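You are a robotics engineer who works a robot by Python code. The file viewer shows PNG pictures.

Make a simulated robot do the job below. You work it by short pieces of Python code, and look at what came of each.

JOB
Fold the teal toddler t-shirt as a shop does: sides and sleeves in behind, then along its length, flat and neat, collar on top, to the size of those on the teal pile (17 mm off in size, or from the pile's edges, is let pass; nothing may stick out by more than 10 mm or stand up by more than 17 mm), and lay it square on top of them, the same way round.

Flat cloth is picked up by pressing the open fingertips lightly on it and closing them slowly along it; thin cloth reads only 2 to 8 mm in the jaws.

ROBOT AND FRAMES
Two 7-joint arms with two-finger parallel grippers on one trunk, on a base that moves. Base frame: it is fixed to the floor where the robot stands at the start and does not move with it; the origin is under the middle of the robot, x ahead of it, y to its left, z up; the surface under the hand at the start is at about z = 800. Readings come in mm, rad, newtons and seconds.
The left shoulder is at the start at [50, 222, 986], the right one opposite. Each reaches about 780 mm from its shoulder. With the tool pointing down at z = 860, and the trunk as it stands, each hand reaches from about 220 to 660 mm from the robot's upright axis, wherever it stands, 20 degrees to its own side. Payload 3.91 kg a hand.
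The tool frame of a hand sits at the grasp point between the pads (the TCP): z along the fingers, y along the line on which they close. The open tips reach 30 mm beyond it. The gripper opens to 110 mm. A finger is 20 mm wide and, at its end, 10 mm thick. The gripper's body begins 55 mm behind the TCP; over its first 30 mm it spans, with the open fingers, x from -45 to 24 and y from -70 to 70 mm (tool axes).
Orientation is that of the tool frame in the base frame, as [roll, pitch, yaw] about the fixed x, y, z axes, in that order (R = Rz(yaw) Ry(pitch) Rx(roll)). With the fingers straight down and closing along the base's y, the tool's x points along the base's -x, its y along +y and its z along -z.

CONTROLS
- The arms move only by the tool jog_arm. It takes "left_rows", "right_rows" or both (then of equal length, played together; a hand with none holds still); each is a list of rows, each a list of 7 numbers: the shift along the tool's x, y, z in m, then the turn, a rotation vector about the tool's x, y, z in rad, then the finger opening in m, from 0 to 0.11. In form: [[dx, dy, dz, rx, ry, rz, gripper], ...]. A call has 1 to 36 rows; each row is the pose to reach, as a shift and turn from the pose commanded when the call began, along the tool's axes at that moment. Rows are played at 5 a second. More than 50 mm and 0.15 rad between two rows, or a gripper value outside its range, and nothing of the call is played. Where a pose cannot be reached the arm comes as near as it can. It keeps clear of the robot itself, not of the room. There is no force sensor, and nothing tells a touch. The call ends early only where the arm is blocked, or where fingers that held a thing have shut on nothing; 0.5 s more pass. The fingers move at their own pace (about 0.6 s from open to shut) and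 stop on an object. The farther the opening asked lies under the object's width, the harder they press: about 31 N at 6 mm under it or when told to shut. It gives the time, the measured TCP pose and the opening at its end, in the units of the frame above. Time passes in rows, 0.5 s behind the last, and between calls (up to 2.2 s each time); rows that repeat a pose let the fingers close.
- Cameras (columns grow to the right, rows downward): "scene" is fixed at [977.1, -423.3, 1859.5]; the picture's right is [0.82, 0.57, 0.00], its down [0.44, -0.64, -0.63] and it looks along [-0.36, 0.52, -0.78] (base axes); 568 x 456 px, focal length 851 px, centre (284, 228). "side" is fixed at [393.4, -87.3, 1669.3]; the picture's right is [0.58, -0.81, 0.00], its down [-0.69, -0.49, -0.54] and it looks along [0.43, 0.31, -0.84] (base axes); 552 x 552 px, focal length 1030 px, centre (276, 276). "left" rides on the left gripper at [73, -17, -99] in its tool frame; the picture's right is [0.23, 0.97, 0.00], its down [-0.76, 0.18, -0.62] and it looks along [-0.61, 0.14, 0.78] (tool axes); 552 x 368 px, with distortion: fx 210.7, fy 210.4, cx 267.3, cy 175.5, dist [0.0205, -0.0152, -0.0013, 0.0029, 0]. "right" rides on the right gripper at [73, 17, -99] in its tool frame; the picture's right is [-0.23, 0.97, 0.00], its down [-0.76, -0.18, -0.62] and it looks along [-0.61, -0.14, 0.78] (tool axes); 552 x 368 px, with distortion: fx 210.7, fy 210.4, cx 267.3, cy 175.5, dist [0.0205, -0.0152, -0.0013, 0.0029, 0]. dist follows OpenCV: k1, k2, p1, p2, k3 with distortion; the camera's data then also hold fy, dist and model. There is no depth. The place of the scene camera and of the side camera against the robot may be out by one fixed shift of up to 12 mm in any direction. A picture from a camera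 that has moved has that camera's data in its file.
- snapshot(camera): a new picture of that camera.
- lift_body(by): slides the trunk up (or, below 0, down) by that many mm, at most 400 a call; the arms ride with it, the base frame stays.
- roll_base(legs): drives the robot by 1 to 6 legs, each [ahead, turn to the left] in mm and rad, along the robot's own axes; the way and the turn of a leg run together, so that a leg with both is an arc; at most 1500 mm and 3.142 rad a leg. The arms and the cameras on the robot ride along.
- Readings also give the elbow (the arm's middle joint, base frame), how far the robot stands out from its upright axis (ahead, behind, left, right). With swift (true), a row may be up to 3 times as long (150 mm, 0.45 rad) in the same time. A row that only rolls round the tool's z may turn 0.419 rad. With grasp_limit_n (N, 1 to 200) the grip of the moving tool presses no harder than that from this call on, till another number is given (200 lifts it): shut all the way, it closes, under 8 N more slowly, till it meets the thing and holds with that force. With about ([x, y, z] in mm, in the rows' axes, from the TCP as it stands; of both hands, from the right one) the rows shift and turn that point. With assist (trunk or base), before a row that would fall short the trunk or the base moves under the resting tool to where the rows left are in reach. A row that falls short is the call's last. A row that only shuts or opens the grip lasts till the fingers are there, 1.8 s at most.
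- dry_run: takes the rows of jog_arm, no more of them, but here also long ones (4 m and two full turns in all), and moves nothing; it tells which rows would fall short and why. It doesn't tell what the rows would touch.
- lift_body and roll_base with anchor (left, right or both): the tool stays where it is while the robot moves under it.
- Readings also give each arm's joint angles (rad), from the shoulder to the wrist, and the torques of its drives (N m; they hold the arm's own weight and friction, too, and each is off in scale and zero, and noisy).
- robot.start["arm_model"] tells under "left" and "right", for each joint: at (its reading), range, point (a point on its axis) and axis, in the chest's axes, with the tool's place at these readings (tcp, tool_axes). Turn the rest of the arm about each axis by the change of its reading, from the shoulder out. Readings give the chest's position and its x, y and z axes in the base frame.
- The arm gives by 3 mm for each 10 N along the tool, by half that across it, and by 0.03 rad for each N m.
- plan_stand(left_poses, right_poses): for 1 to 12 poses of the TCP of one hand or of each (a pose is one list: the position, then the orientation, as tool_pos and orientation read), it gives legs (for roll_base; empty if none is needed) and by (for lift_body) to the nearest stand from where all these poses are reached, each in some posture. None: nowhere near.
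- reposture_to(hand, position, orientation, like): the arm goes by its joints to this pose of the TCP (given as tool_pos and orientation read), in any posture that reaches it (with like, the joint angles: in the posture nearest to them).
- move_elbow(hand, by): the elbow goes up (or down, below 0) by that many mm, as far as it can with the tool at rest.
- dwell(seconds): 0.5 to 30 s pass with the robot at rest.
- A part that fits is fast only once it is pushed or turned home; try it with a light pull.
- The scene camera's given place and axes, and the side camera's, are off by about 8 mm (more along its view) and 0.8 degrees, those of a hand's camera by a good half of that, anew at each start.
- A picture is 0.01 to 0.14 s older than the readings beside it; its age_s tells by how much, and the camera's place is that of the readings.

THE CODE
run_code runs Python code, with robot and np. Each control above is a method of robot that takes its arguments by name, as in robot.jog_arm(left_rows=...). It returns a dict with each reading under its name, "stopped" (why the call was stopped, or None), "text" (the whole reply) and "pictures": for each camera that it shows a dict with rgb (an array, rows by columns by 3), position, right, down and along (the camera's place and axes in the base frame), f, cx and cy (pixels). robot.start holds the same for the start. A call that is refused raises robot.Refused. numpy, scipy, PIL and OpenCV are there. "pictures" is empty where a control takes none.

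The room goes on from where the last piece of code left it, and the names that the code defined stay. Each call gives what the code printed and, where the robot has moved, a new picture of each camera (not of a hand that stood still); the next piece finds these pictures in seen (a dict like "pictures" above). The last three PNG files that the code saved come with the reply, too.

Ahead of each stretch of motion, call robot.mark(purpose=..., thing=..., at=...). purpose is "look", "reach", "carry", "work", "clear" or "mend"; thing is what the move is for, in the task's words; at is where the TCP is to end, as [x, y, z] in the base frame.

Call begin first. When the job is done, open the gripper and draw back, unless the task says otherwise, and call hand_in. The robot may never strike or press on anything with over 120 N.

Request:
begin()

```text
The code runs in /workdir/runs/start0.
clock: 0.0
left_tool_pos: [365.5, 248.0, 1087.1]
left_orientation: [3.142, 0.0, -3.14]
left_grip_width: 109.8
left_joint angles: [-0.335, 2.412, 0.855, 1.632, 2.4, -1.789, 0.667]
left_joint torques: [7.7, 5.58, 1.84, -4.5, 0.03, -0.06, -0.04]
left_elbow: [139.0, 409.0, 1201.0]
right_tool_pos: [490.2, -86.3, 1071.9]
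right_orientation: [-3.142, 0.0, -3.141]
right_grip_width: 109.8
right_joint angles: [2.396, 0.14, -2.159, 0.967, -0.682, 1.745, -2.487]
right_joint torques: [12.4, 1.27, 2.02, -3.93, 0.0, -0.02, -0.01]
right_elbow: [260.0, -247.0, 1197.0]
trunk travel left (down, up): [-228.0, 255.0]
robot x, y, heading: [-1.3, 1.2, -0.005]
stands out: [540.0, 290.0, 480.0, 320.0]
chest position: [0.0, 0.0, 985.8]
chest axes: [[1.0, 0.0, 0.0], [0.0, 1.0, 0.0], [0.0, 0.0, 1.0]]
at 0 s; pictures: scene, right, left, side
```

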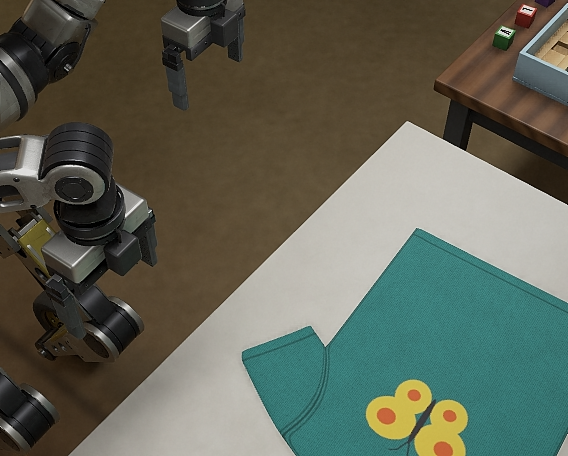

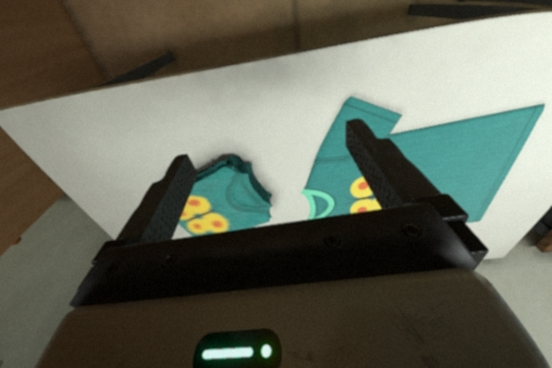

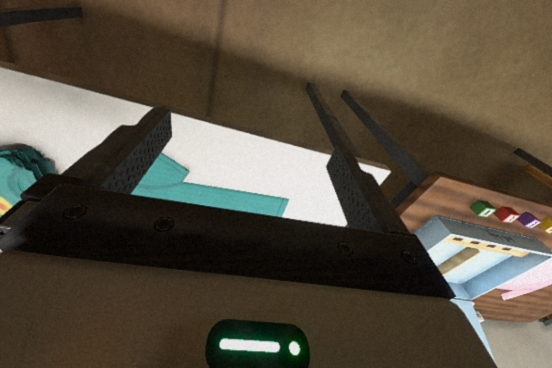

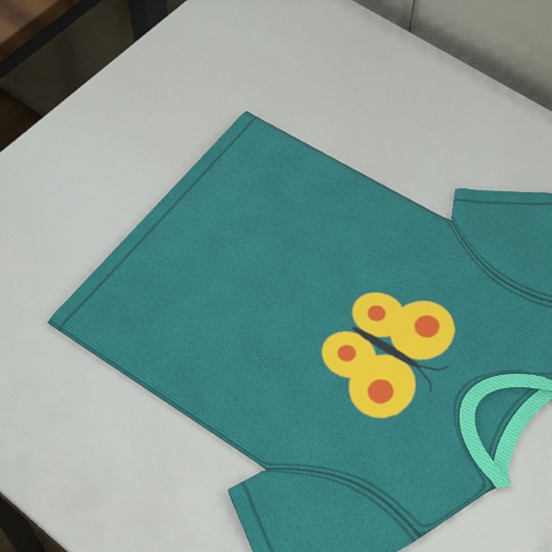

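```python
import numpy as np, cv2
from PIL import Image
print(robot.start.keys())
for k,v in robot.start.items():
    if k not in('pictures','text'): print(k,v)
P=robot.start['pictures']
for k,v in P.items():
    print(k,{a:b for a,b in v.items() if a!='rgb'})
for k in ['right','scene','left']:
    im=P[k]['rgb']; Image.fromarray(cv2.resize(im,None,fx=2.5,fy=2.5,interpolation=cv2.INTER_CUBIC)).save(k+'_big.png')
```

```text
dict_keys(['stopped', 'text', 'clock', 'left_tool_pos', 'left_orientation', 'left_grip_width', 'left_joint angles', 'left_joint torques', 'left_elbow', 'right_tool_pos', 'right_orientation', 'right_grip_width', 'right_joint angles', 'right_joint torques', 'right_elbow', 'trunk travel left (down, up)', 'robot x, y, heading', 'stands out', 'chest position', 'chest axes', 'pictures', 'arm_model'])
stopped None
clock 0.0
left_tool_pos [365.5, 248.0, 1087.1]
left_orientation [3.142, 0.0, -3.14]
left_grip_width 109.8
left_joint angles [-0.335, 2.412, 0.855, 1.632, 2.4, -1.789, 0.667]
left_joint torques [7.7, 5.58, 1.84, -4.5, 0.03, -0.06, -0.04]
left_elbow [139.0, 409.0, 1201.0]
right_tool_pos [490.2, -86.3, 1071.9]
right_orientation [-3.142, 0.0, -3.141]
right_grip_width 109.8
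right_joint angles [2.396, 0.14, -2.159, 0.967, -0.682, 1.745, -2.487]
right_joint torques [12.4, 1.27, 2.02, -3.93, 0.0, -0.02, -0.01]
right_elbow [260.0, -247.0, 1197.0]
trunk travel left (down, up) [-228.0, 255.0]
robot x, y, heading [-1.3, 1.2, -0.005]
stands out [540.0, 290.0, 480.0, 320.0]
chest position [0.0, 0.0, 985.8]
chest axes [[1.0, 0.0, 0.0], [0.0, 1.0, 0.0], [0.0, 0.0, 1.0]]
arm_model {'left': {'at': [-0.33441, 2.41274, 0.85521, 1.63258, 2.39965, -1.78826, 0.66724], 'range': [[-1.15192, 2.96706], [-0.40143, 2.56563], [-2.56563, 2.56563], [0.03491, 2.51327], [-2.86234, 2.86234], [-2.00713, 2.00713], [-3.00197, 3.00197]], 'point': [[50.0, 157.8, 0.0], [50.0, 222.2, 0.0], [71.9, 281.7, 62.9], [138.6, 409.2, 214.9], [215.2, 366.2, 249.1], [365.6, 248.1, 291.3], [365.6, 248.1, 236.3]], 'axis': [[0.0, -1.0, 0.0], [0.9446, 0.0, -0.3283], [-0.2449, -0.666, -0.7046], [0.5695, 0.4893, -0.6605], [-0.768, 0.6031, -0.2154], [-0.6177, -0.7864, 0.0008], [0.0008, 0.0004, 1.0]], 'slides': [False, False, False, False, False, False, False], 'tcp': [365.5, 248.0, 101.3], 'tool_axes': [[-1.0, -0.0014, 0.0008], [-0.0014, 1.0, -0.0004], [-0.0008, -0.0004, -1.0]]}, 'right': {'at': [2.39651, 0.14032, -2.1588, 0.96779, -0.68225, 1.74446, -2.48744], 'range': [[-1.15192, 2.96706], [-0.40143, 2.56563], [-2.56563, 2.56563], [0.03491, 2.51327], [-2.86234, 2.86234], [-2.00713, 2.00713], [-3.00197, 3.00197]], 'point': [[50.0, -157.8, 0.0], [50.0, -222.2, 0.0], [109.9, -234.7, 65.0], [259.5, -247.4, 210.8], [337.1, -203.8, 242.1], [490.1, -86.4, 276.1], [490.2, -86.4, 221.1]], 'axis': [[0.0, -1.0, 0.0], [0.7351, 0.0, -0.678], [0.6713, -0.1398, 0.7279], [-0.5591, 0.5492, 0.6211], [0.7815, 0.5992, 0.1736], [-0.6085, 0.7936, 0.0001], [0.0005, 0.0006, -1.0]], 'slides': [False, False, False, False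, False, False, False], 'tcp': [490.2, -86.3, 86.1], 'tool_axes': [[-1.0, -0.0001, -0.0005], [-0.0001, 1.0, 0.0006], [0.0005, 0.0006, -1.0]]}}
scene {'position': array([ 977.1, -423.3, 1859.5]), 'right': array([0.8222, 0.5692, 0.    ]), 'down': array([ 0.4433, -0.6403, -0.6273]), 'along': array([-0.357 ,  0.5157, -0.7788]), 'f': 850.9, 'cx': 284.0, 'cy': 228.0, 'age_s': 0.119}
right {'position': array([ 417.5,  -68.9, 1169.2]), 'right': array([2.278e-01, 9.737e-01, 4.000e-04]), 'down': array([ 0.7616, -0.1784,  0.6231]), 'along': array([ 0.6067, -0.1417, -0.7822]), 'f': 210.7, 'cx': 267.3, 'cy': 175.5, 'fy': 210.4, 'dist': array([ 0.0205, -0.0152, -0.0013,  0.0029,  0.    ]), 'model': 'radial', 'age_s': 0.103}
left {'position': array([ 293.2,  230. , 1185.9]), 'right': array([-0.228 ,  0.9736,  0.    ]), 'down': array([0.7625, 0.1785, 0.6219]), 'along': array([ 0.6055,  0.1419, -0.7831]), 'f': 210.7, 'cx': 267.3, 'cy': 175.5, 'fy': 210.4, 'dist': array([ 0.0205, -0.0152, -0.0013,  0.0029,  0.    ]), 'model': 'radial', 'age_s': 0.114}
side {'position': array([ 393.4,  -87.3, 1669.3]), 'right': array([ 0.5837, -0.812 ,  0.    ]), 'down': array([-0.6856, -0.4929, -0.5357]), 'along': array([ 0.435 ,  0.3127, -0.8444]), 'f': 1030.0, 'cx': 276.0, 'cy': 276.0, 'age_s': 0.108}
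at 0 s; pictures: right_big.png, scene_big.png, left_big.png
```

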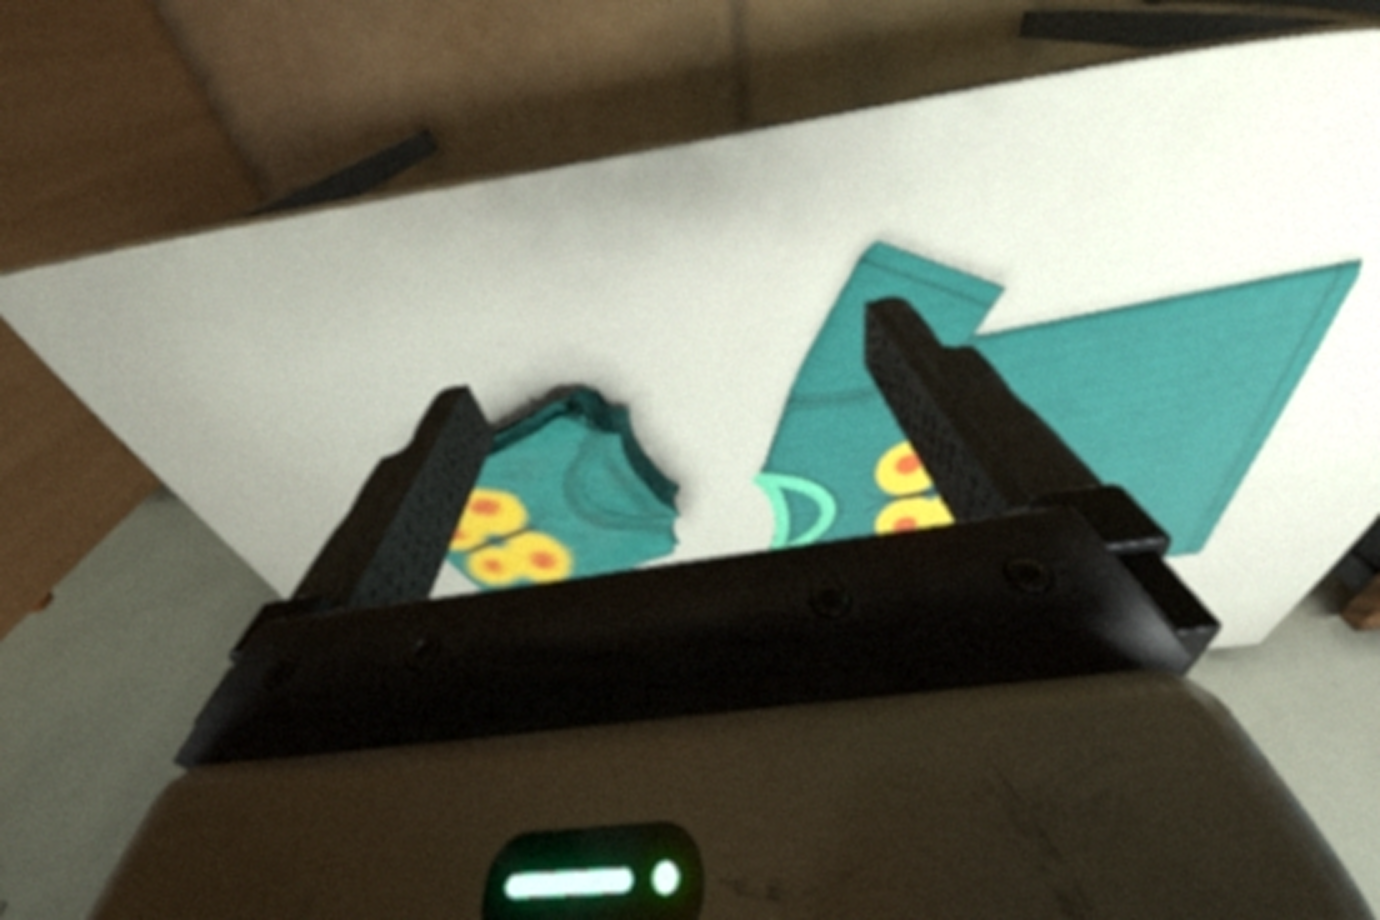

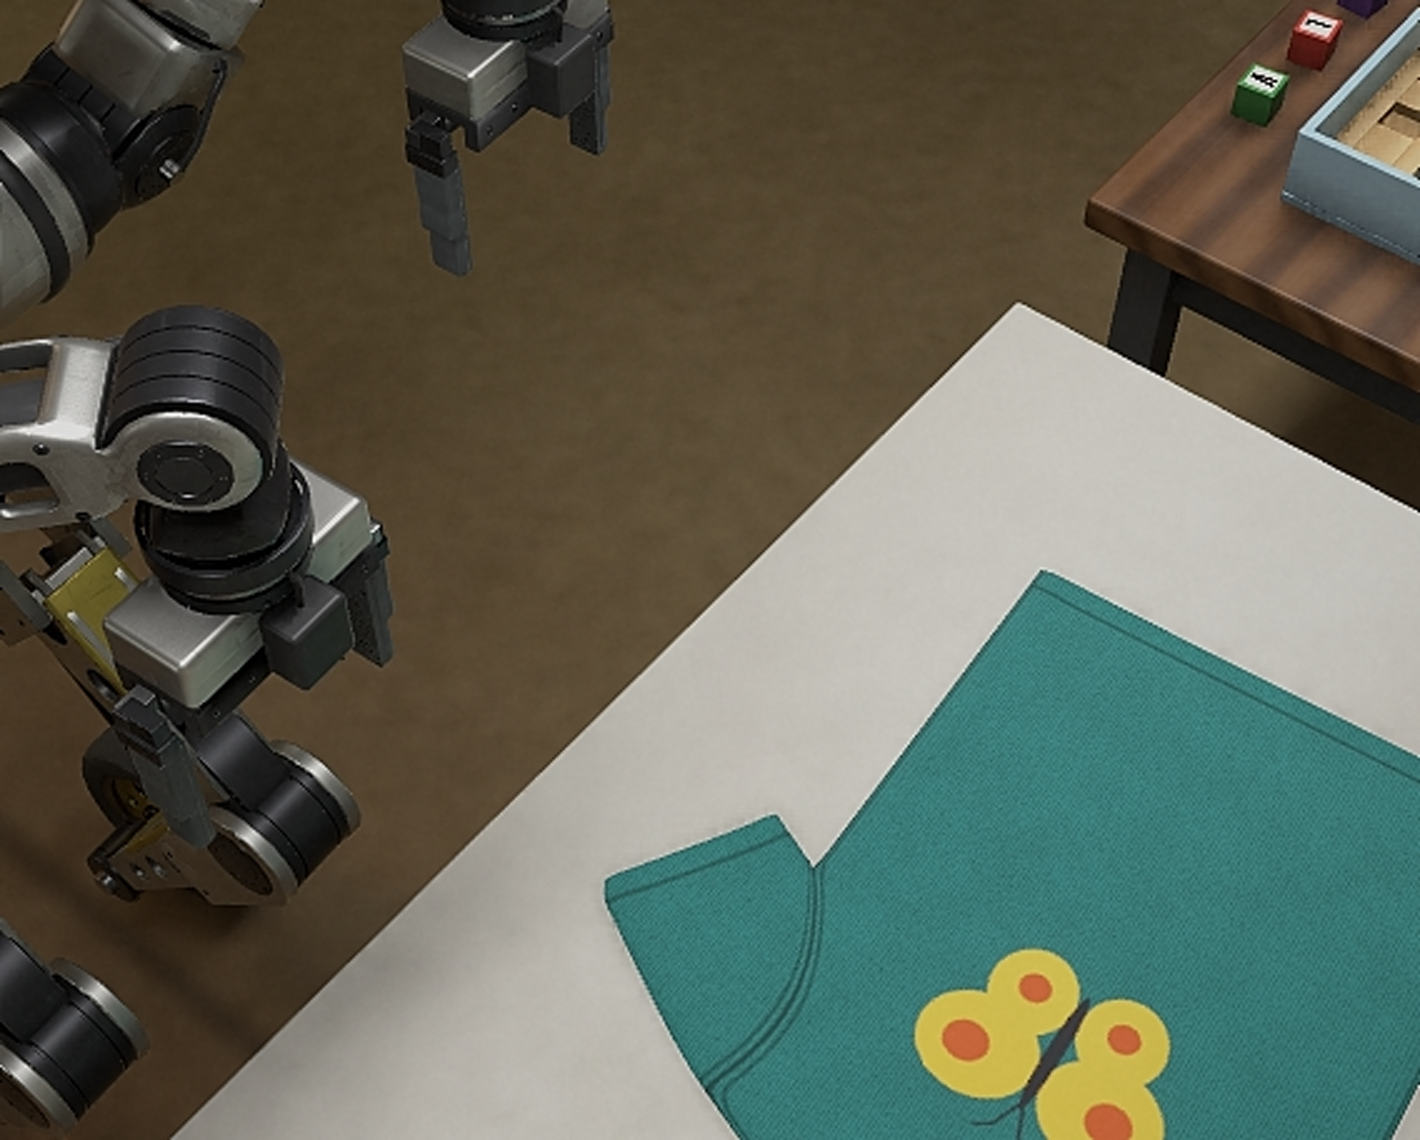

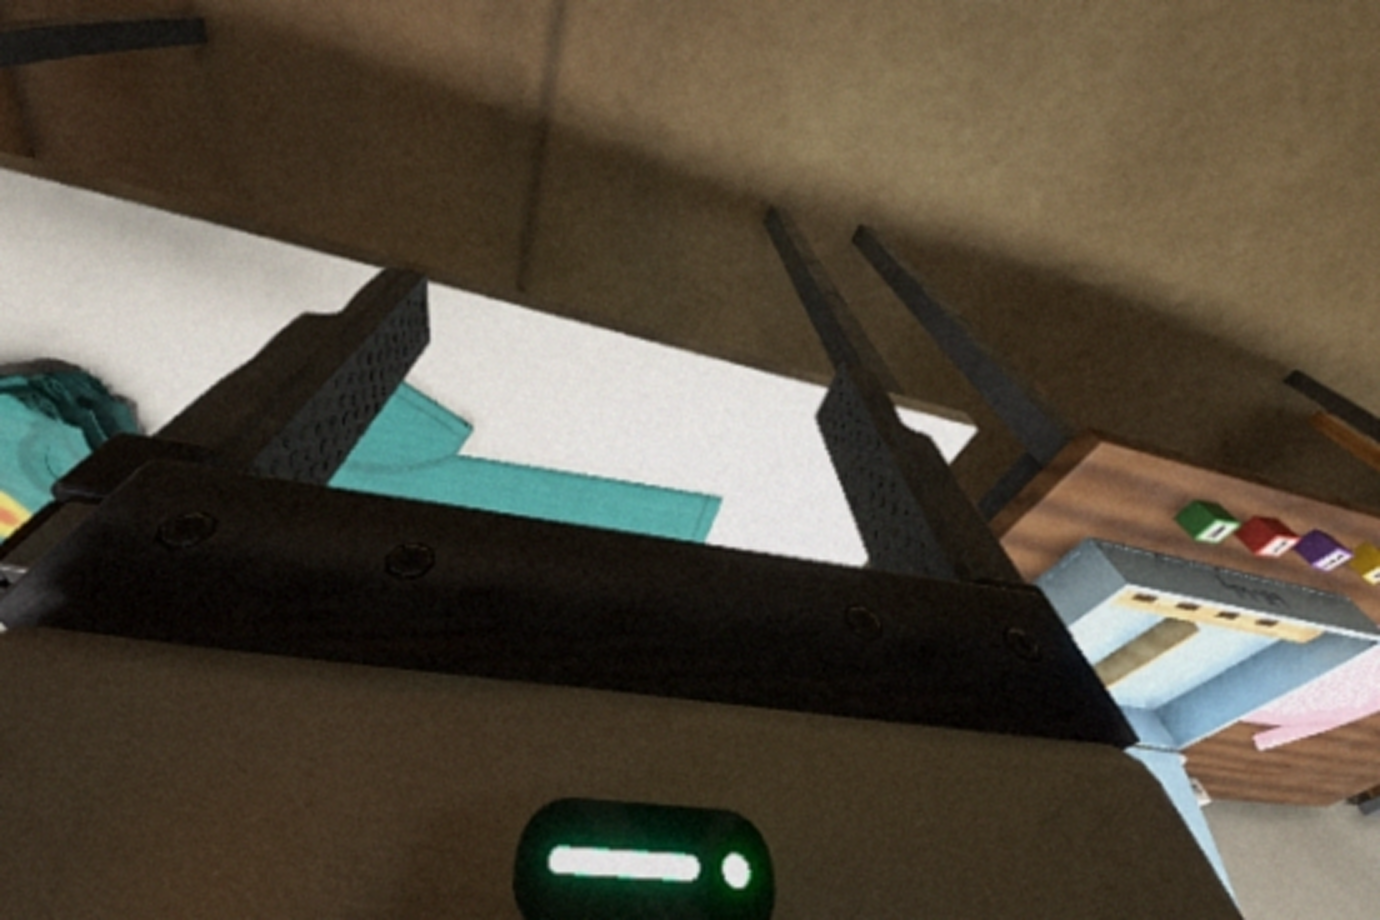

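```python
def proj(cam,X):
    X=np.asarray(X,float); d=X-np.array(cam['position'])
    z=d@np.array(cam['along']); x=d@np.array(cam['right'])/z; y=d@np.array(cam['down'])/z
    if 'dist' in cam:
        k1,k2,p1,p2,k3=cam['dist']; r2=x*x+y*y
        bad=r2>3.3
        s=1+k1*r2+k2*r2**2+k3*r2**3
        x,y=x*s+2*p1*x*y+p2*(r2+2*x*x), y*s+p1*(r2+2*y*y)+2*p2*x*y
        z=np.where(bad,-1,z)
    u=cam['f']*x+cam['cx']; v=cam.get('fy',cam['f'])*y+cam['cy']
    return np.stack([np.where(z>0,u,-1e4),np.where(z>0,v,-1e4)],-1)
def ray(cam,uv):
    uv=np.asarray(uv,float)
    if 'dist' in cam:
        K=np.array([[cam['f'],0,cam['cx']],[0,cam['fy'],cam['cy']],[0,0,1]])
        p=cv2.undistortPointsIter(uv.reshape(-1,1,2),K,np.array(cam['dist']),None,None,(3,50,1e-9)).reshape(uv.shape)
        x,y=p[...,0],p[...,1]
    else:
        x=(uv[...,0]-cam['cx'])/cam['f']; y=(uv[...,1]-cam['cy'])/cam['f']
    d=x[...,None]*np.array(cam['right'])+y[...,None]*np.array(cam['down'])+np.array(cam['along'])
    return d/np.linalg.norm(d,axis=-1,keepdims=True)
def onz(cam,uv,z):
    d=ray(cam,uv); p=np.array(cam['position']); t=(z-p[2])/d[...,2]
    return p+d*t[...,None]
def tri(obs):
    A=np.zeros((3,3));b=np.zeros(3)
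    for cam,uv in obs:
        d=ray(cam,uv);M=np.eye(3)-np.outer(d,d);A+=M;b+=M@np.array(cam['position'])
    X=np.linalg.solve(A,b)
    return X,[np.round(proj(c,X)-uv,1) for c,uv in obs]
def ortho(cam,z,xr=(350,1250),yr=(-750,550),s=1.0,grid=100,name=None):
    # image: up = +x, left = +y
    xs=np.arange(xr[1],xr[0],-1/s); ys=np.arange(yr[1],yr[0],-1/s)
    Y,X=np.meshgrid(ys,xs); W=np.stack([X,Y,np.full_like(X,z,dtype=float)],-1)
    uv=proj(cam,W).astype(np.float32)
    im=cv2.remap(cam['rgb'],uv[...,0]-0.0,uv[...,1]-0.0,cv2.INTER_CUBIC)
    im=np.ascontiguousarray(im)
    if grid:
        ov=im.copy()
        for x in range(int(np.ceil(xr[0]/grid))*grid,int(xr[1])+1,grid):
            r=int(round((xr[1]-x)*s)); cv2.line(ov,(0,r),(im.shape[1],r),(255,0,0),1); cv2.putText(im,str(x),(2,r-2),0,0.4,(255,0,0),1);cv2.putText(ov,str(x),(2,r-2),0,0.4,(255,0,0),1)
        for y in range(int(np.ceil(yr[0]/grid))*grid,int(yr[1])+1,grid):
            c=int(round((yr[1]-y)*s)); cv2.line(ov,(c,0),(c,im.shape[0]),(255,0,0),1); cv2.putText(im,str(y),(c+2,12),0,0.4,(255,0,0),1);cv2.putText(ov,str(y),(c+2,12),0,0.4,(255,0,0),1)
        im=cv2.addWeighted(im,0.6,ov,0.4,0)
    if name: Image.fromarray(im).save(name)
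    return im
P0=robot.start['pictures']
pts={'hemNear':dict(scene=(417,228),side=(48,322),right=(544,104.5),left=(288.5,198.6)),
'pitNear':dict(scene=(325.6,346.5),side=(266,468),right=(389,135.5),left=(183,182)),
'slvLow':dict(scene=(310.5,326),side=(228.5,490),right=(401.6,115),left=(189,170.5)),
'slvTop':dict(scene=(242,352),right=(350.5,96.5)),
'tablecorner':dict(scene=(407,121),left=(391,171.5)),
'spot':dict(scene=(386,416),side=(380,391.5),right=(362.6,186))}
for n,o in pts.items():
    X,e=tri([(P0[k],np.array(v,float)) for k,v in o.items()]); print(n,X.round(1),e)
    print('   ',{k:onz(P0[k],v,800).round(0)[:2].tolist() for k,v in o.items()})
for k in ['right','side','scene']: ortho(P0[k],800,name='o_'+k+'.png')
```

```text
hemNear [665.6 384.4 796.9] [array([-5.1,  7.1]), array([-2.3,  3.5]), array([0.7, 1.8]), array([3.8, 3.4])]
    {'scene': [666.0, 399.0], 'side': [669.0, 384.0], 'right': [659.0, 377.0], 'left': [653.0, 370.0]}
pitNear [663.4 118.1 804.1] [array([-6.4,  5.2]), array([-0.4,  8. ]), array([2.5, 1.6]), array([4. , 3.8])]
    {'scene': [665.0, 132.0], 'side': [671.0, 123.0], 'right': [661.0, 115.0], 'left': [657.0, 108.0]}
slvLow [626.  133.3 804.5] [array([-7.1,  5.2]), array([-2.1,  9.1]), array([1.8, 2.4]), array([4.7, 4.7])]
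    {'scene': [628.0, 149.0], 'side': [635.0, 138.0], 'right': [623.0, 132.0], 'left': [618.0, 121.0]}
slvTop [570.7  50.1 798.1] [array([-3.3,  3.8]), array([4.3, 0.3])]
    {'scene': [572.0, 57.0], 'right': [568.0, 42.0]}
tablecorner [529.3 600.  786.6] [array([-3.3,  6. ]), array([4.7, 3. ])]
    {'scene': [532.0, 604.0], 'left': [516.0, 572.0]}
spot [792.5  81.  798. ] [array([-2.2,  4.8]), array([-0.9,  2.5]), array([3.6, 1.2])]
    {'scene': [792.0, 88.0], 'side': [794.0, 81.0], 'right': [785.0, 72.0]}
at 0 s; pictures: o_right.png, o_side.png, o_scene.png
```

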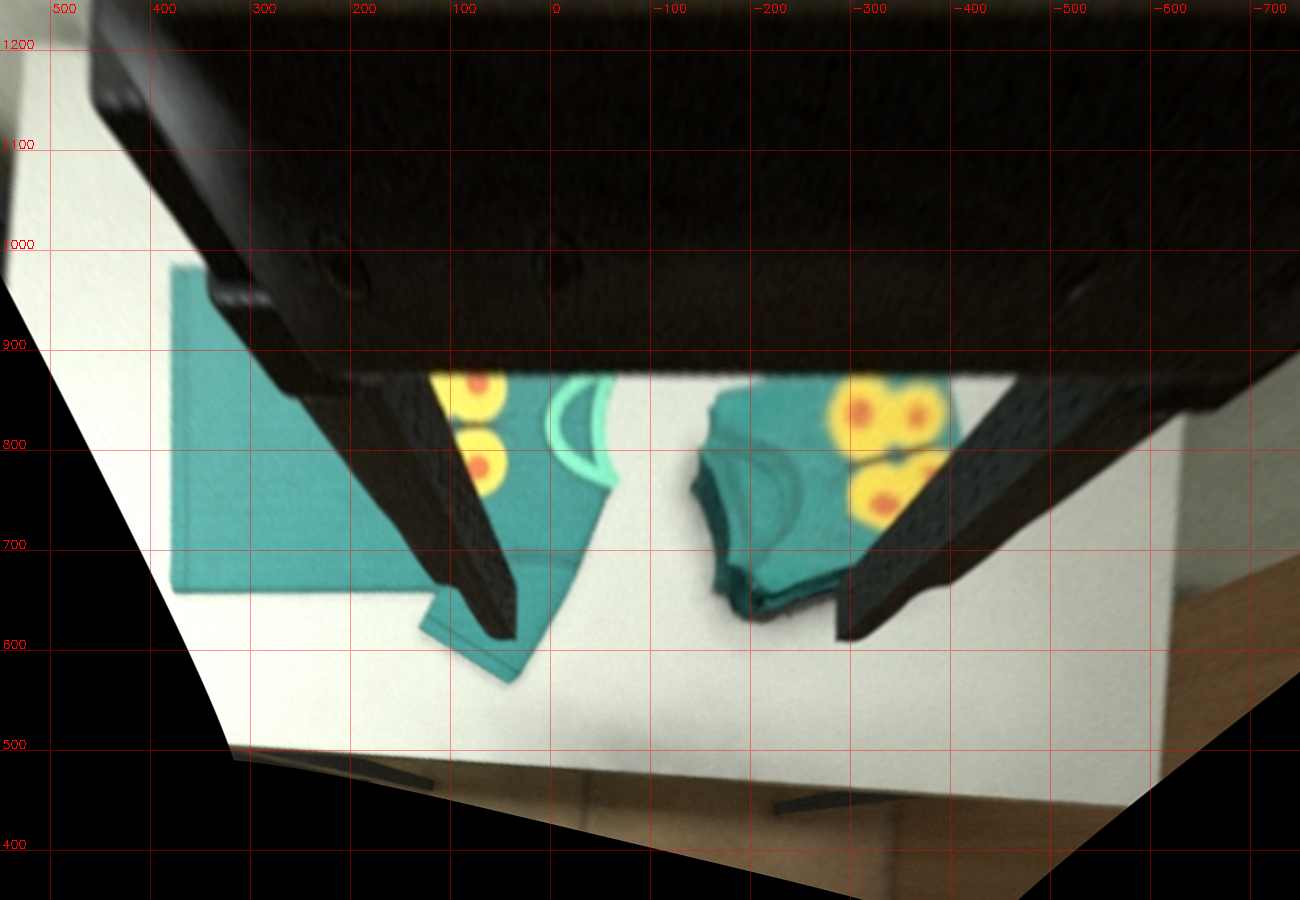

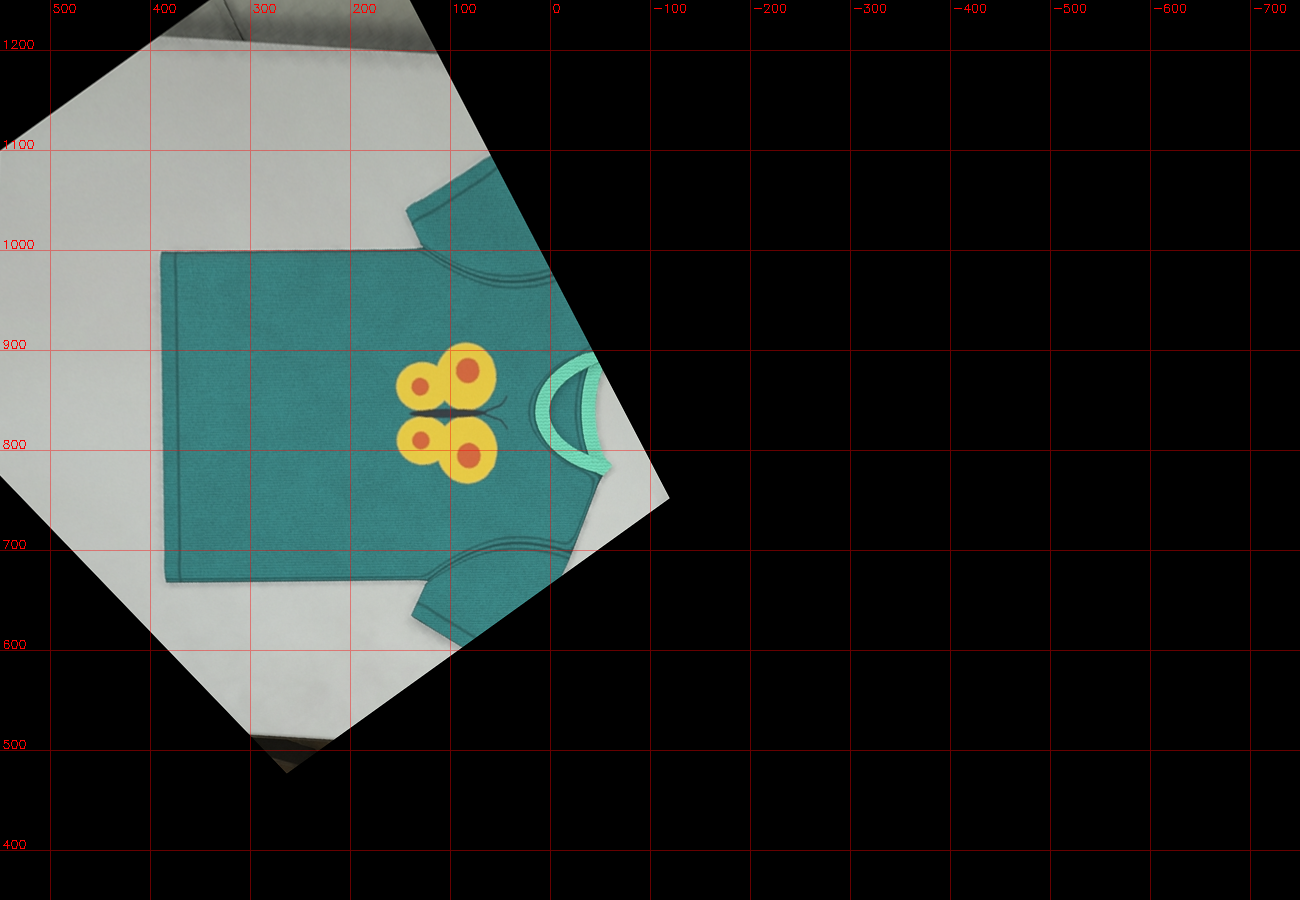

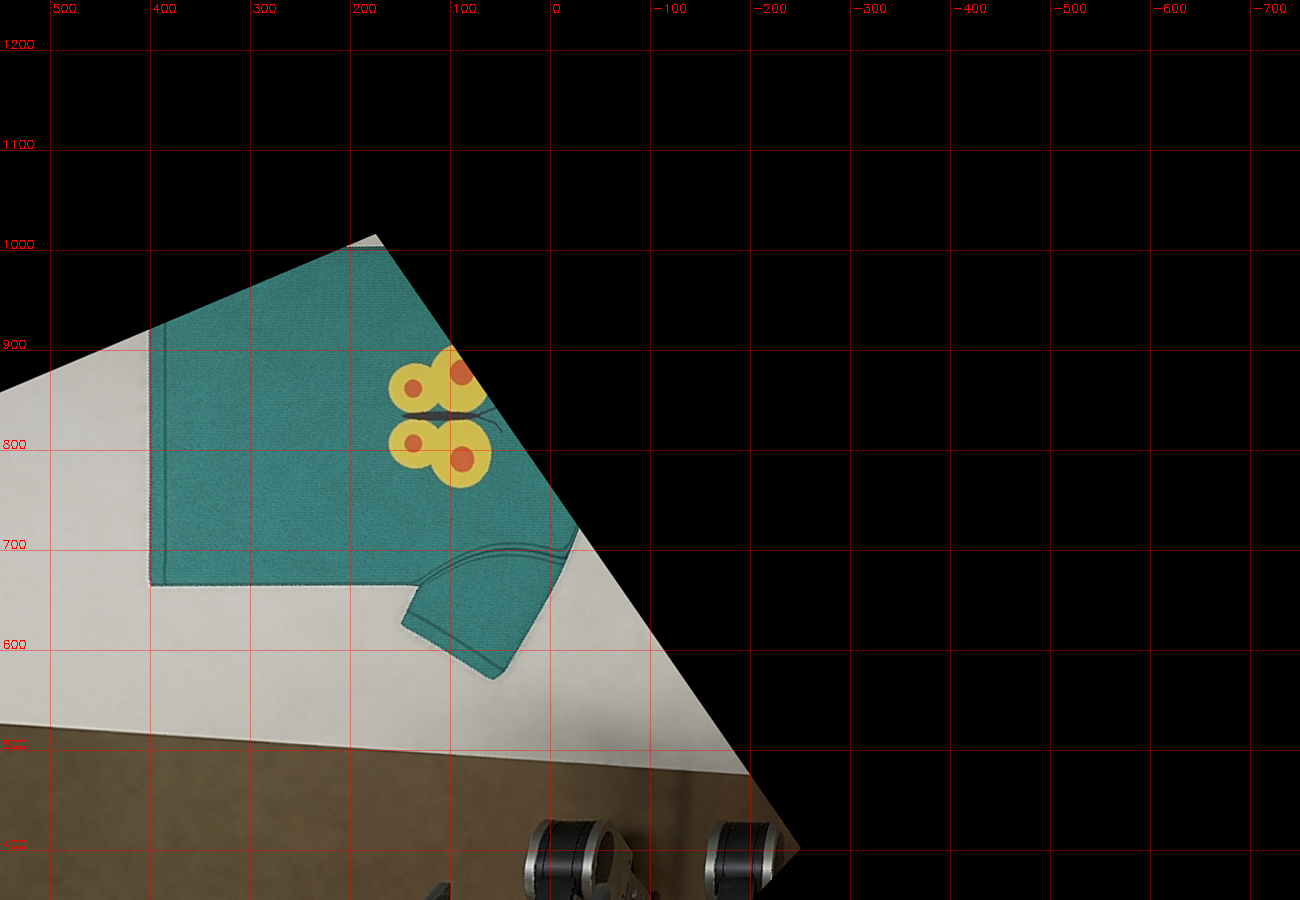

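```python
def crop(cam,box,s,name,gamma=1.0):
    x0,y0,x1,y1=box; im=cam['rgb'][y0:y1,x0:x1]
    im=cv2.resize(im,None,fx=s,fy=s,interpolation=cv2.INTER_CUBIC)
    if gamma!=1: im=(255*(im/255.)**gamma).astype(np.uint8)
    if name: Image.fromarray(im).save(name)
    return im
def avg(camname,n=6):
    ims=[]
    for i in range(n):
        r=robot.snapshot(camera=camname); c=r['pictures'][camname]; ims.append(c['rgb'].astype(float))
    c=dict(c); c['rgb']=np.clip(np.mean(ims,0)+.5,0,255).astype(np.uint8); return c,r
c,r=avg('side',2); print(r['text'])
a=crop(c,(400,340,552,552),5,None); b=crop(c,(20,200,172,412),5,None)
Image.fromarray(np.hstack([a,b])).save('a.png')
crop(P0['right'],(160,130,300,250),8,'b.png')
crop(P0['scene'],(0,150,200,456),4,'c.png',0.7)
```

```text
taken
at 0 s; pictures: a.png, b.png, c.png
```

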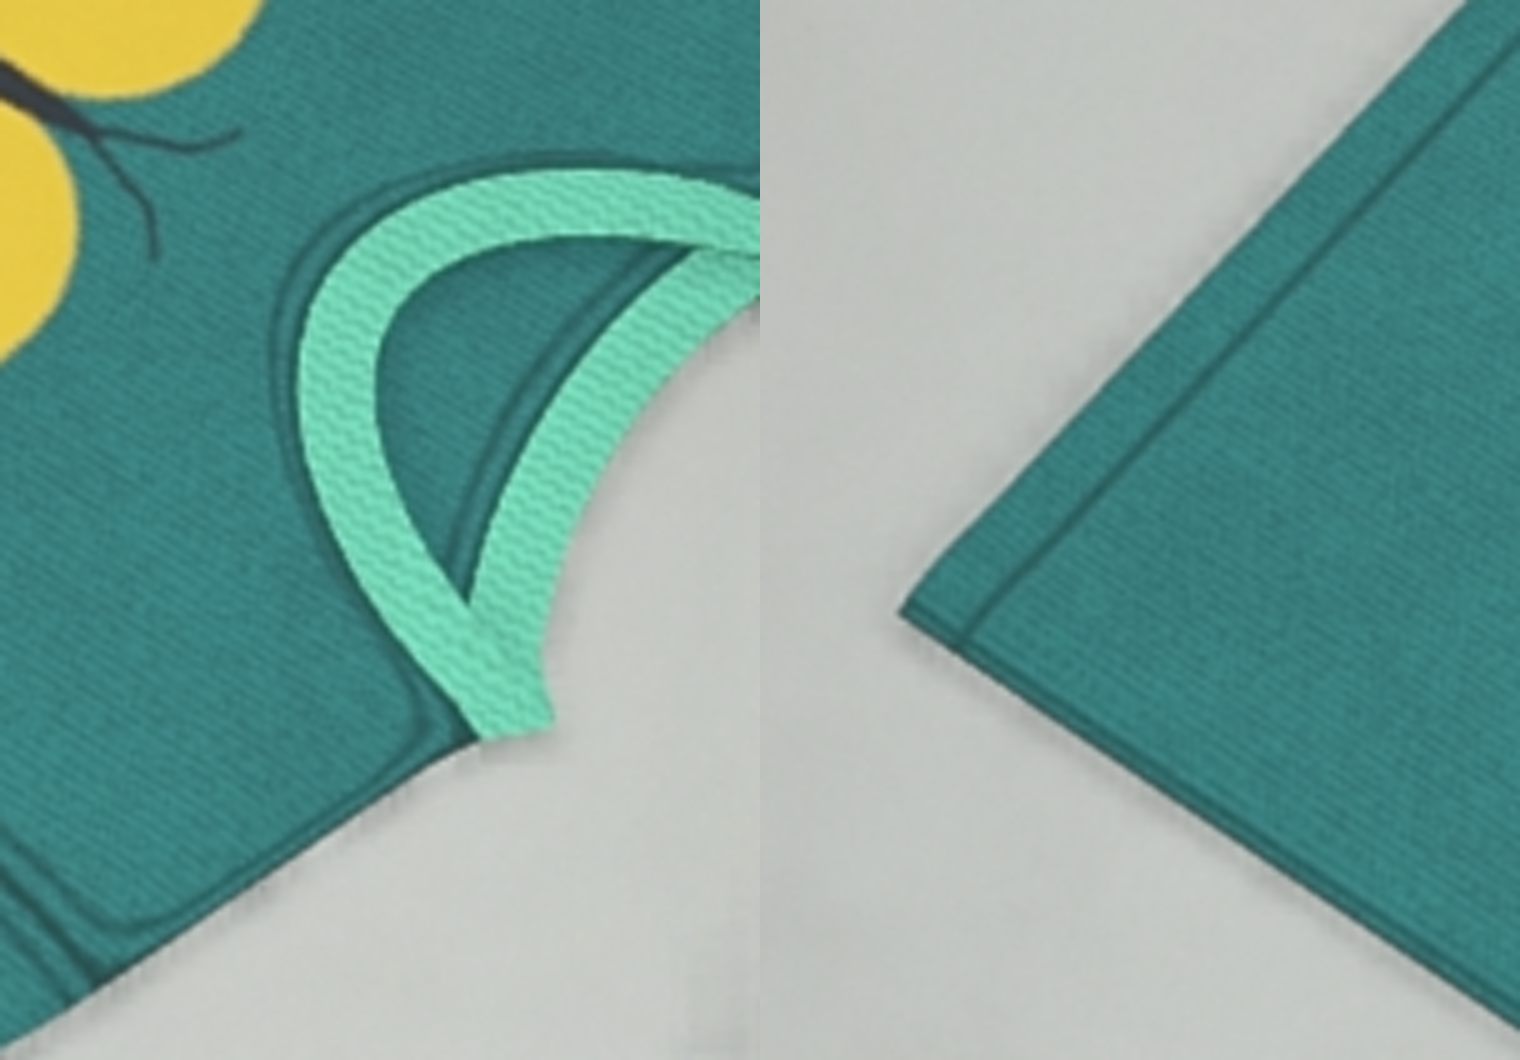

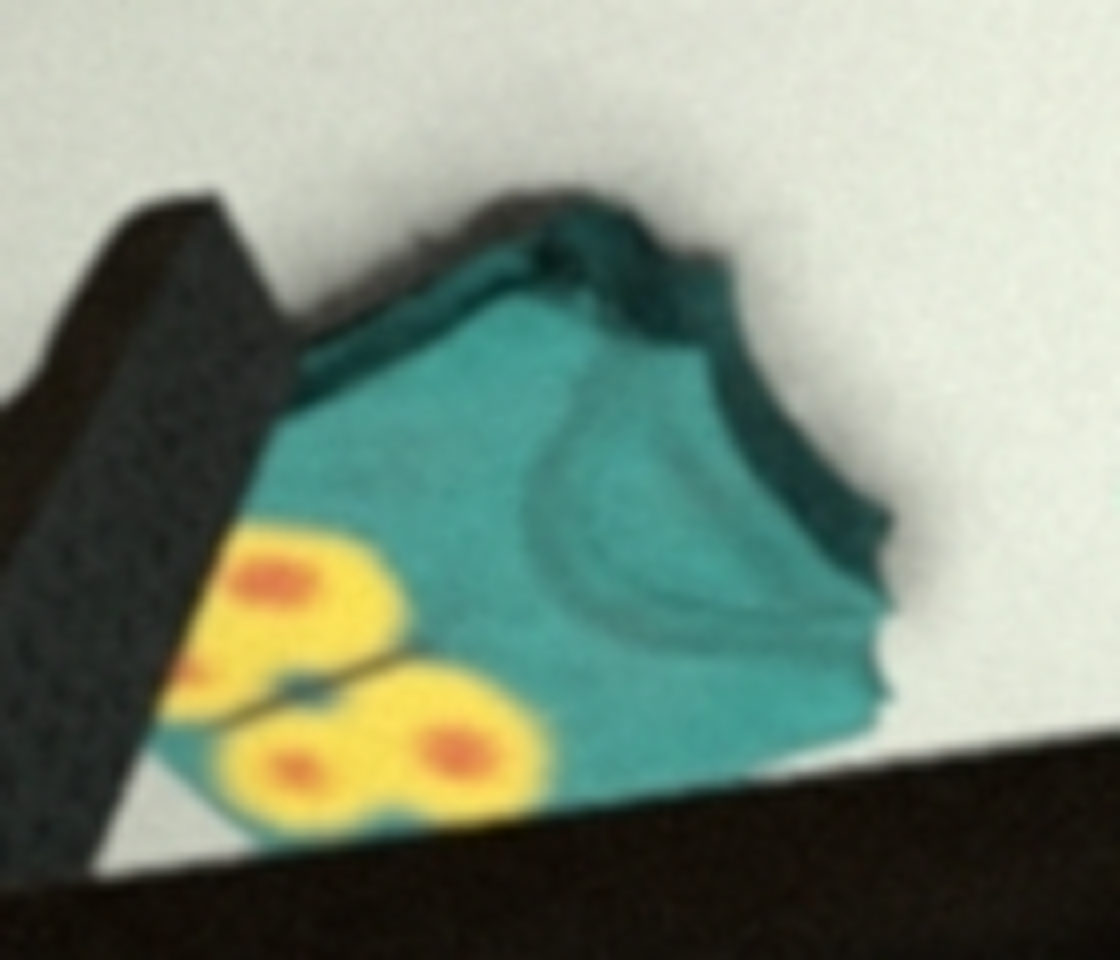

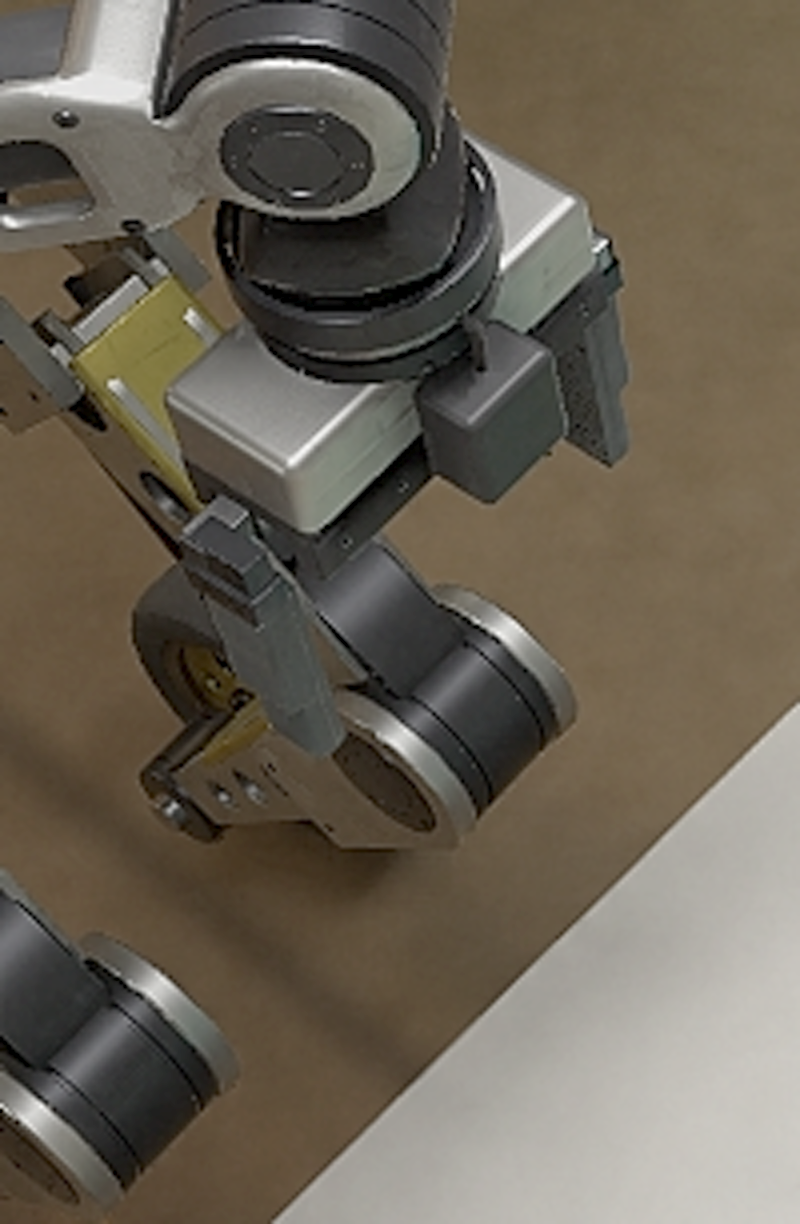

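```python
from scipy.spatial.transform import Rotation as Ro, Slerp
R0=np.diag([-1.,1,-1])
def Rz(d): return Ro.from_euler('z',d,degrees=True).as_matrix()
def Rx(d): return Ro.from_euler('x',d,degrees=True).as_matrix()
def Ry(d): return Ro.from_euler('y',d,degrees=True).as_matrix()
def ori(psi=0,fwd=0,left=0,yaw=0):
    # fwd: fingers point toward +x ; left: fingers point toward +y ; then all yawed
    return Rz(yaw)@Rx(left)@Ry(-fwd)@Rz(psi)@R0
def rpy(R): return Ro.from_matrix(R).as_euler('xyz').tolist()
def meas(r,h): return np.array(r[h+'_tool_pos'],float),Ro.from_euler('xyz',r[h+'_orientation']).as_matrix()
S=robot.start
cmd={h:list(meas(S,h))+[110.] for h in('left','right')}
def row(h,p,R,g):
    p0,Rc,_=cmd[h]
    return list(map(float,Rc.T@(np.array(p,float)-p0)/1000))+list(map(float,Ro.from_matrix(Rc.T@R).as_rotvec()))+[float(np.clip(g/1000,0,0.11))]
def dry(L=None,R=None,base=(0,0,0,0),show=True):
    # base: virtual (x,y,heading deg,lift) change of stand
    kw={}
    for h,W in(('left',L),('right',R)):
        if W is not None:
            kw[h+'_rows']=[row(h,Rz(-base[2])@(np.array(w[0],float)-[base[0],base[1],base[3]]),Rz(-base[2])@w[1],w[2]) for w in W]
    r=robot.dry_run(**kw)
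    if show: print(r['text'])
    return r
AM=S['arm_model']
def fk(h,q):
    m=AM[h]; T=np.eye(4); pts=[];axs=[]
    for i in range(7):
        a=np.array(m['axis'][i]);a=a/np.linalg.norm(a);p=np.array(m['point'][i])
        pts.append(T[:3,:3]@p+T[:3,3]);axs.append(T[:3,:3]@a)
        K=np.array([[0,-a[2],a[1]],[a[2],0,-a[0]],[-a[1],a[0],0]]);t=q[i]-m['at'][i]
        Rr=np.eye(3)+np.sin(t)*K+(1-np.cos(t))*K@K
        M=np.eye(4);M[:3,:3]=Rr;M[:3,3]=p-Rr@p;T=T@M
    return T[:3,:3]@np.array(m['tcp'])+T[:3,3],T[:3,:3]@np.array(m['tool_axes']).T,np.array(pts),np.array(axs)
for h in AM:
    p,R,pts,_=fk(h,[0,0,0,0,0,0,0]);print(h,p.round(),pts.round().tolist())
for bx in (280,300,320,340):
    print('base',bx)
    r=dry([([929,375,900],ori(-90),60),([929,375,829],ori(-90),60)],[([929,-30,900],ori(-90),60),([929,-30,829],ori(-90),60)],base=(bx,170,0,0))
print(r.keys())
print(robot.plan_stand(left_poses=[[929,375,829]+rpy(ori(-90))],right_poses=[[929,-30,829]+rpy(ori(-90))])['text'])
```

```text
left [  50.  222. -776.] [[50.0, 158.0, 0.0], [50.0, 222.0, 0.0], [50.0, 222.0, -89.0], [70.0, 222.0, -298.0], [50.0, 222.0, -390.0], [50.0, 222.0, -586.0], [50.0, 222.0, -641.0]]
right [  50. -222. -776.] [[50.0, -158.0, 0.0], [50.0, -222.0, 0.0], [50.0, -222.0, -89.0], [70.0, -222.0, -298.0], [50.0, -222.0, -390.0], [50.0, -222.0, -586.0], [50.0, -222.0, -641.0]]
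base 280
left hand would fall short: row 1, 2 (row 1: joint 1, 2 at its end (1 is at the shoulder); short by 150.0 mm and 0.681 rad; no clear posture reaches the last pose from here; it does with the base 100.0 mm ahead and 0.0 to the left; it does with the tool turned by [0.367, -0.367, 0.0] rad about the base axes; with assist the robot looks for a place from which the rows are in reach)
right hand would fall short: row 1, 2 (row 1: the arm is stretched; short by 46.0 mm and 0.279 rad; no clear posture reaches the last pose from here; it does with the base 100.0 mm ahead and 0.0 to the left; it does with the tool turned by [0.367, -0.367, 0.0] rad about the base axes; with assist the robot looks for a place from which the rows are in reach)
base 300
left hand would fall short: row 1, 2 (row 1: joint 1, 2 at its end (1 is at the shoulder); short by 127.0 mm and 0.611 rad; another posture of the arm reaches the last pose; with assist the robot looks for a place from which the rows are in reach)
base 320
left hand would fall short: row 1, 2 (row 1: joint 1, 2 at its end (1 is at the shoulder); short by 102.0 mm and 0.524 rad; another posture of the arm reaches the last pose; with assist the robot looks for a place from which the rows are in reach)
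base 340
left hand would fall short: row 1, 2 (row 1: joint 1, 2 at its end (1 is at the shoulder); short by 78.0 mm and 0.401 rad; another posture of the arm reaches the last pose; with assist the robot looks for a place from which the rows are in reach)
dict_keys(['stopped', 'text', 'left hand would fall short', 'pictures'])
legs: [[0.0, 0.38], [403.9, 0.0], [0.0, -0.38]]
by: -100.0
at 0 s; pictures: scene, side
```

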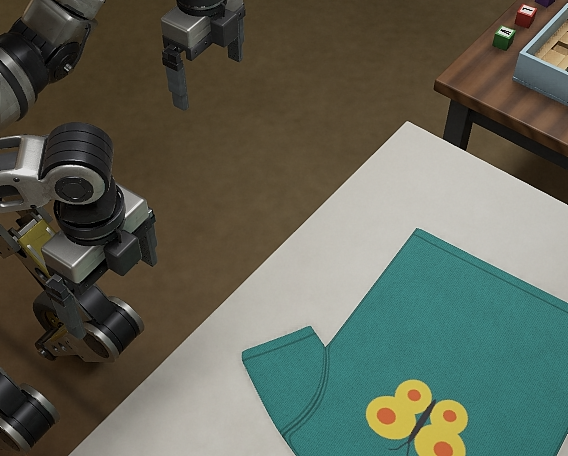

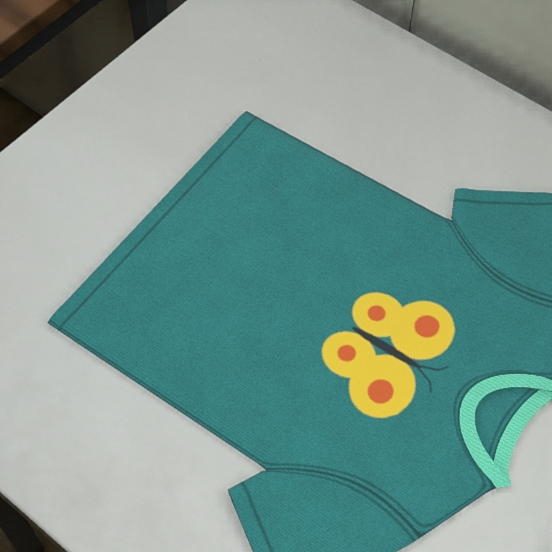

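```python
LOG=[]   # (tag, camera name, cam dict)
for k in P0: LOG.append(('start',k,P0[k]))
def sync(r,hands=('left','right')):
    for h in hands:
        p,R=meas(r,h); cmd[h][0]=p; cmd[h][1]=R
def brief(r):
    print({k:v for k,v in r.items() if k not in('pictures','text','chest axes')})
X,Y=225.,115.
th=2*np.arctan2(Y,X); Rr=X/(2*np.sin(th)); print(th,Rr)
th=0.62; Rr=100.
# arc - straight - arc
from scipy.optimize import fsolve
f=lambda v:[2*Rr*np.sin(v[0])+v[1]*np.cos(v[0])-X,2*Rr*(1-np.cos(v[0]))+v[1]*np.sin(v[0])-Y]
th,st=fsolve(f,[.6,100]);print(th,st)
robot.mark(purpose='reach',thing='teal toddler t-shirt',at=[715,29,1072])
r=robot.roll_base(legs=[[Rr*th,th],[st,0],[Rr*th,-th]])
brief(r);sync(r);last=r
```

```text
0.9449938710341277 138.80434782608694
0.6206540026317003 133.60389215887355
{'stopped': None, 'clock': 4.8, 'left_tool_pos': [587.5, 363.5, 1087.1], 'left_orientation': [3.142, -0.002, -3.14], 'left_grip_width': 109.8, 'left_joint angles': [-0.335, 2.414, 0.855, 1.632, 2.4, -1.789, 0.667], 'left_joint torques': [8.2, 5.31, 1.83, -3.93, 0.0, 0.0, -0.02], 'left_elbow': [361.0, 524.0, 1201.0], 'right_tool_pos': [712.1, 29.4, 1072.3], 'right_orientation': [-3.142, 0.0, -3.141], 'right_grip_width': 109.8, 'right_joint angles': [2.395, 0.14, -2.155, 0.963, -0.684, 1.747, -2.487], 'right_joint torques': [12.3, 0.73, 2.17, -4.21, -0.07, 0.05, -0.02], 'right_elbow': [482.0, -132.0, 1196.0], 'trunk travel left (down, up)': [-228.0, 255.0], 'robot x, y, heading': [223.9, 117.2, 0.003], 'stands out': [540.0, 290.0, 480.0, 320.0], 'chest position': [221.7, 115.5, 985.8]}
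at 5 s; pictures: scene, right, left, side
```

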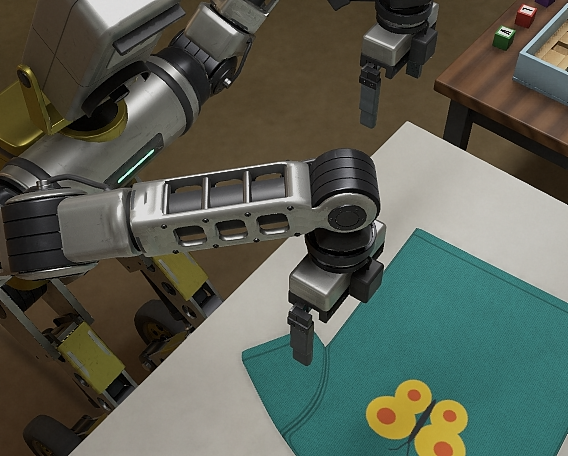

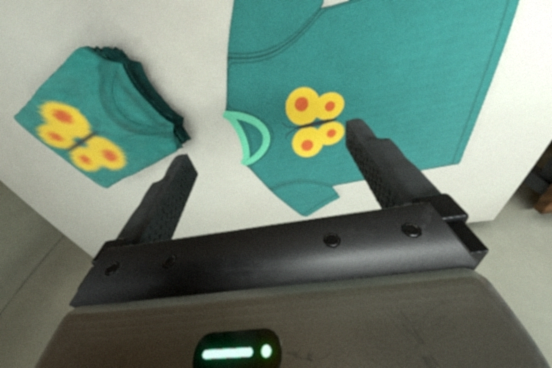

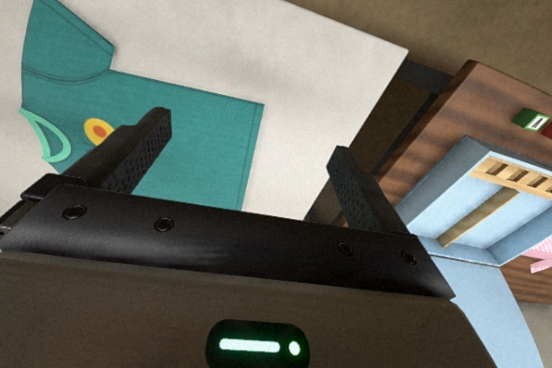

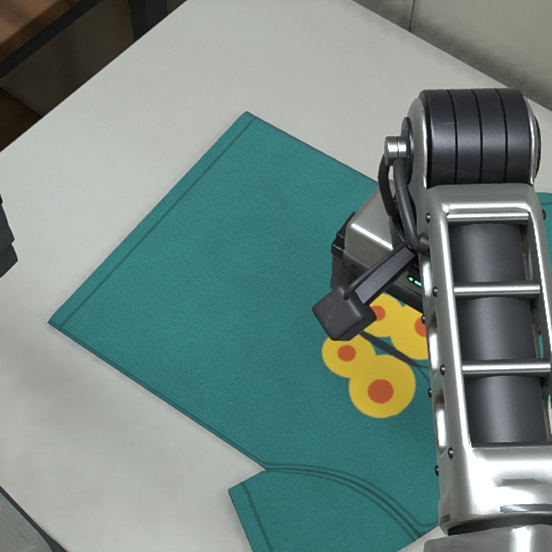

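```python
P1={}
for k in ('right','left','scene','side'):
    P1[k],_=avg(k,8 if k in('right','left') else 2); LOG.append(('s1',k,P1[k]))
print({a:b for a,b in P1['right'].items() if a!='rgb'})
crop(P1['right'],(0,20,210,200),6,'a.png')
crop(P1['scene'],(0,0,300,456),3,'b.png',0.7)
ortho(P1['right'],845,xr=(600,1000),yr=(-450,-50),s=3,grid=50,name='c.png')
```

```text
{'position': array([ 639.4,   46.8, 1169.5]), 'right': array([2.279e-01, 9.737e-01, 7.000e-04]), 'down': array([ 0.7615, -0.1787,  0.623 ]), 'along': array([ 0.6068, -0.1415, -0.7822]), 'f': 210.7, 'cx': 267.3, 'cy': 175.5, 'fy': 210.4, 'dist': array([ 0.0205, -0.0152, -0.0013,  0.0029,  0.    ]), 'model': 'radial', 'age_s': 0.102}
at 5 s; pictures: a.png, b.png, c.png
```

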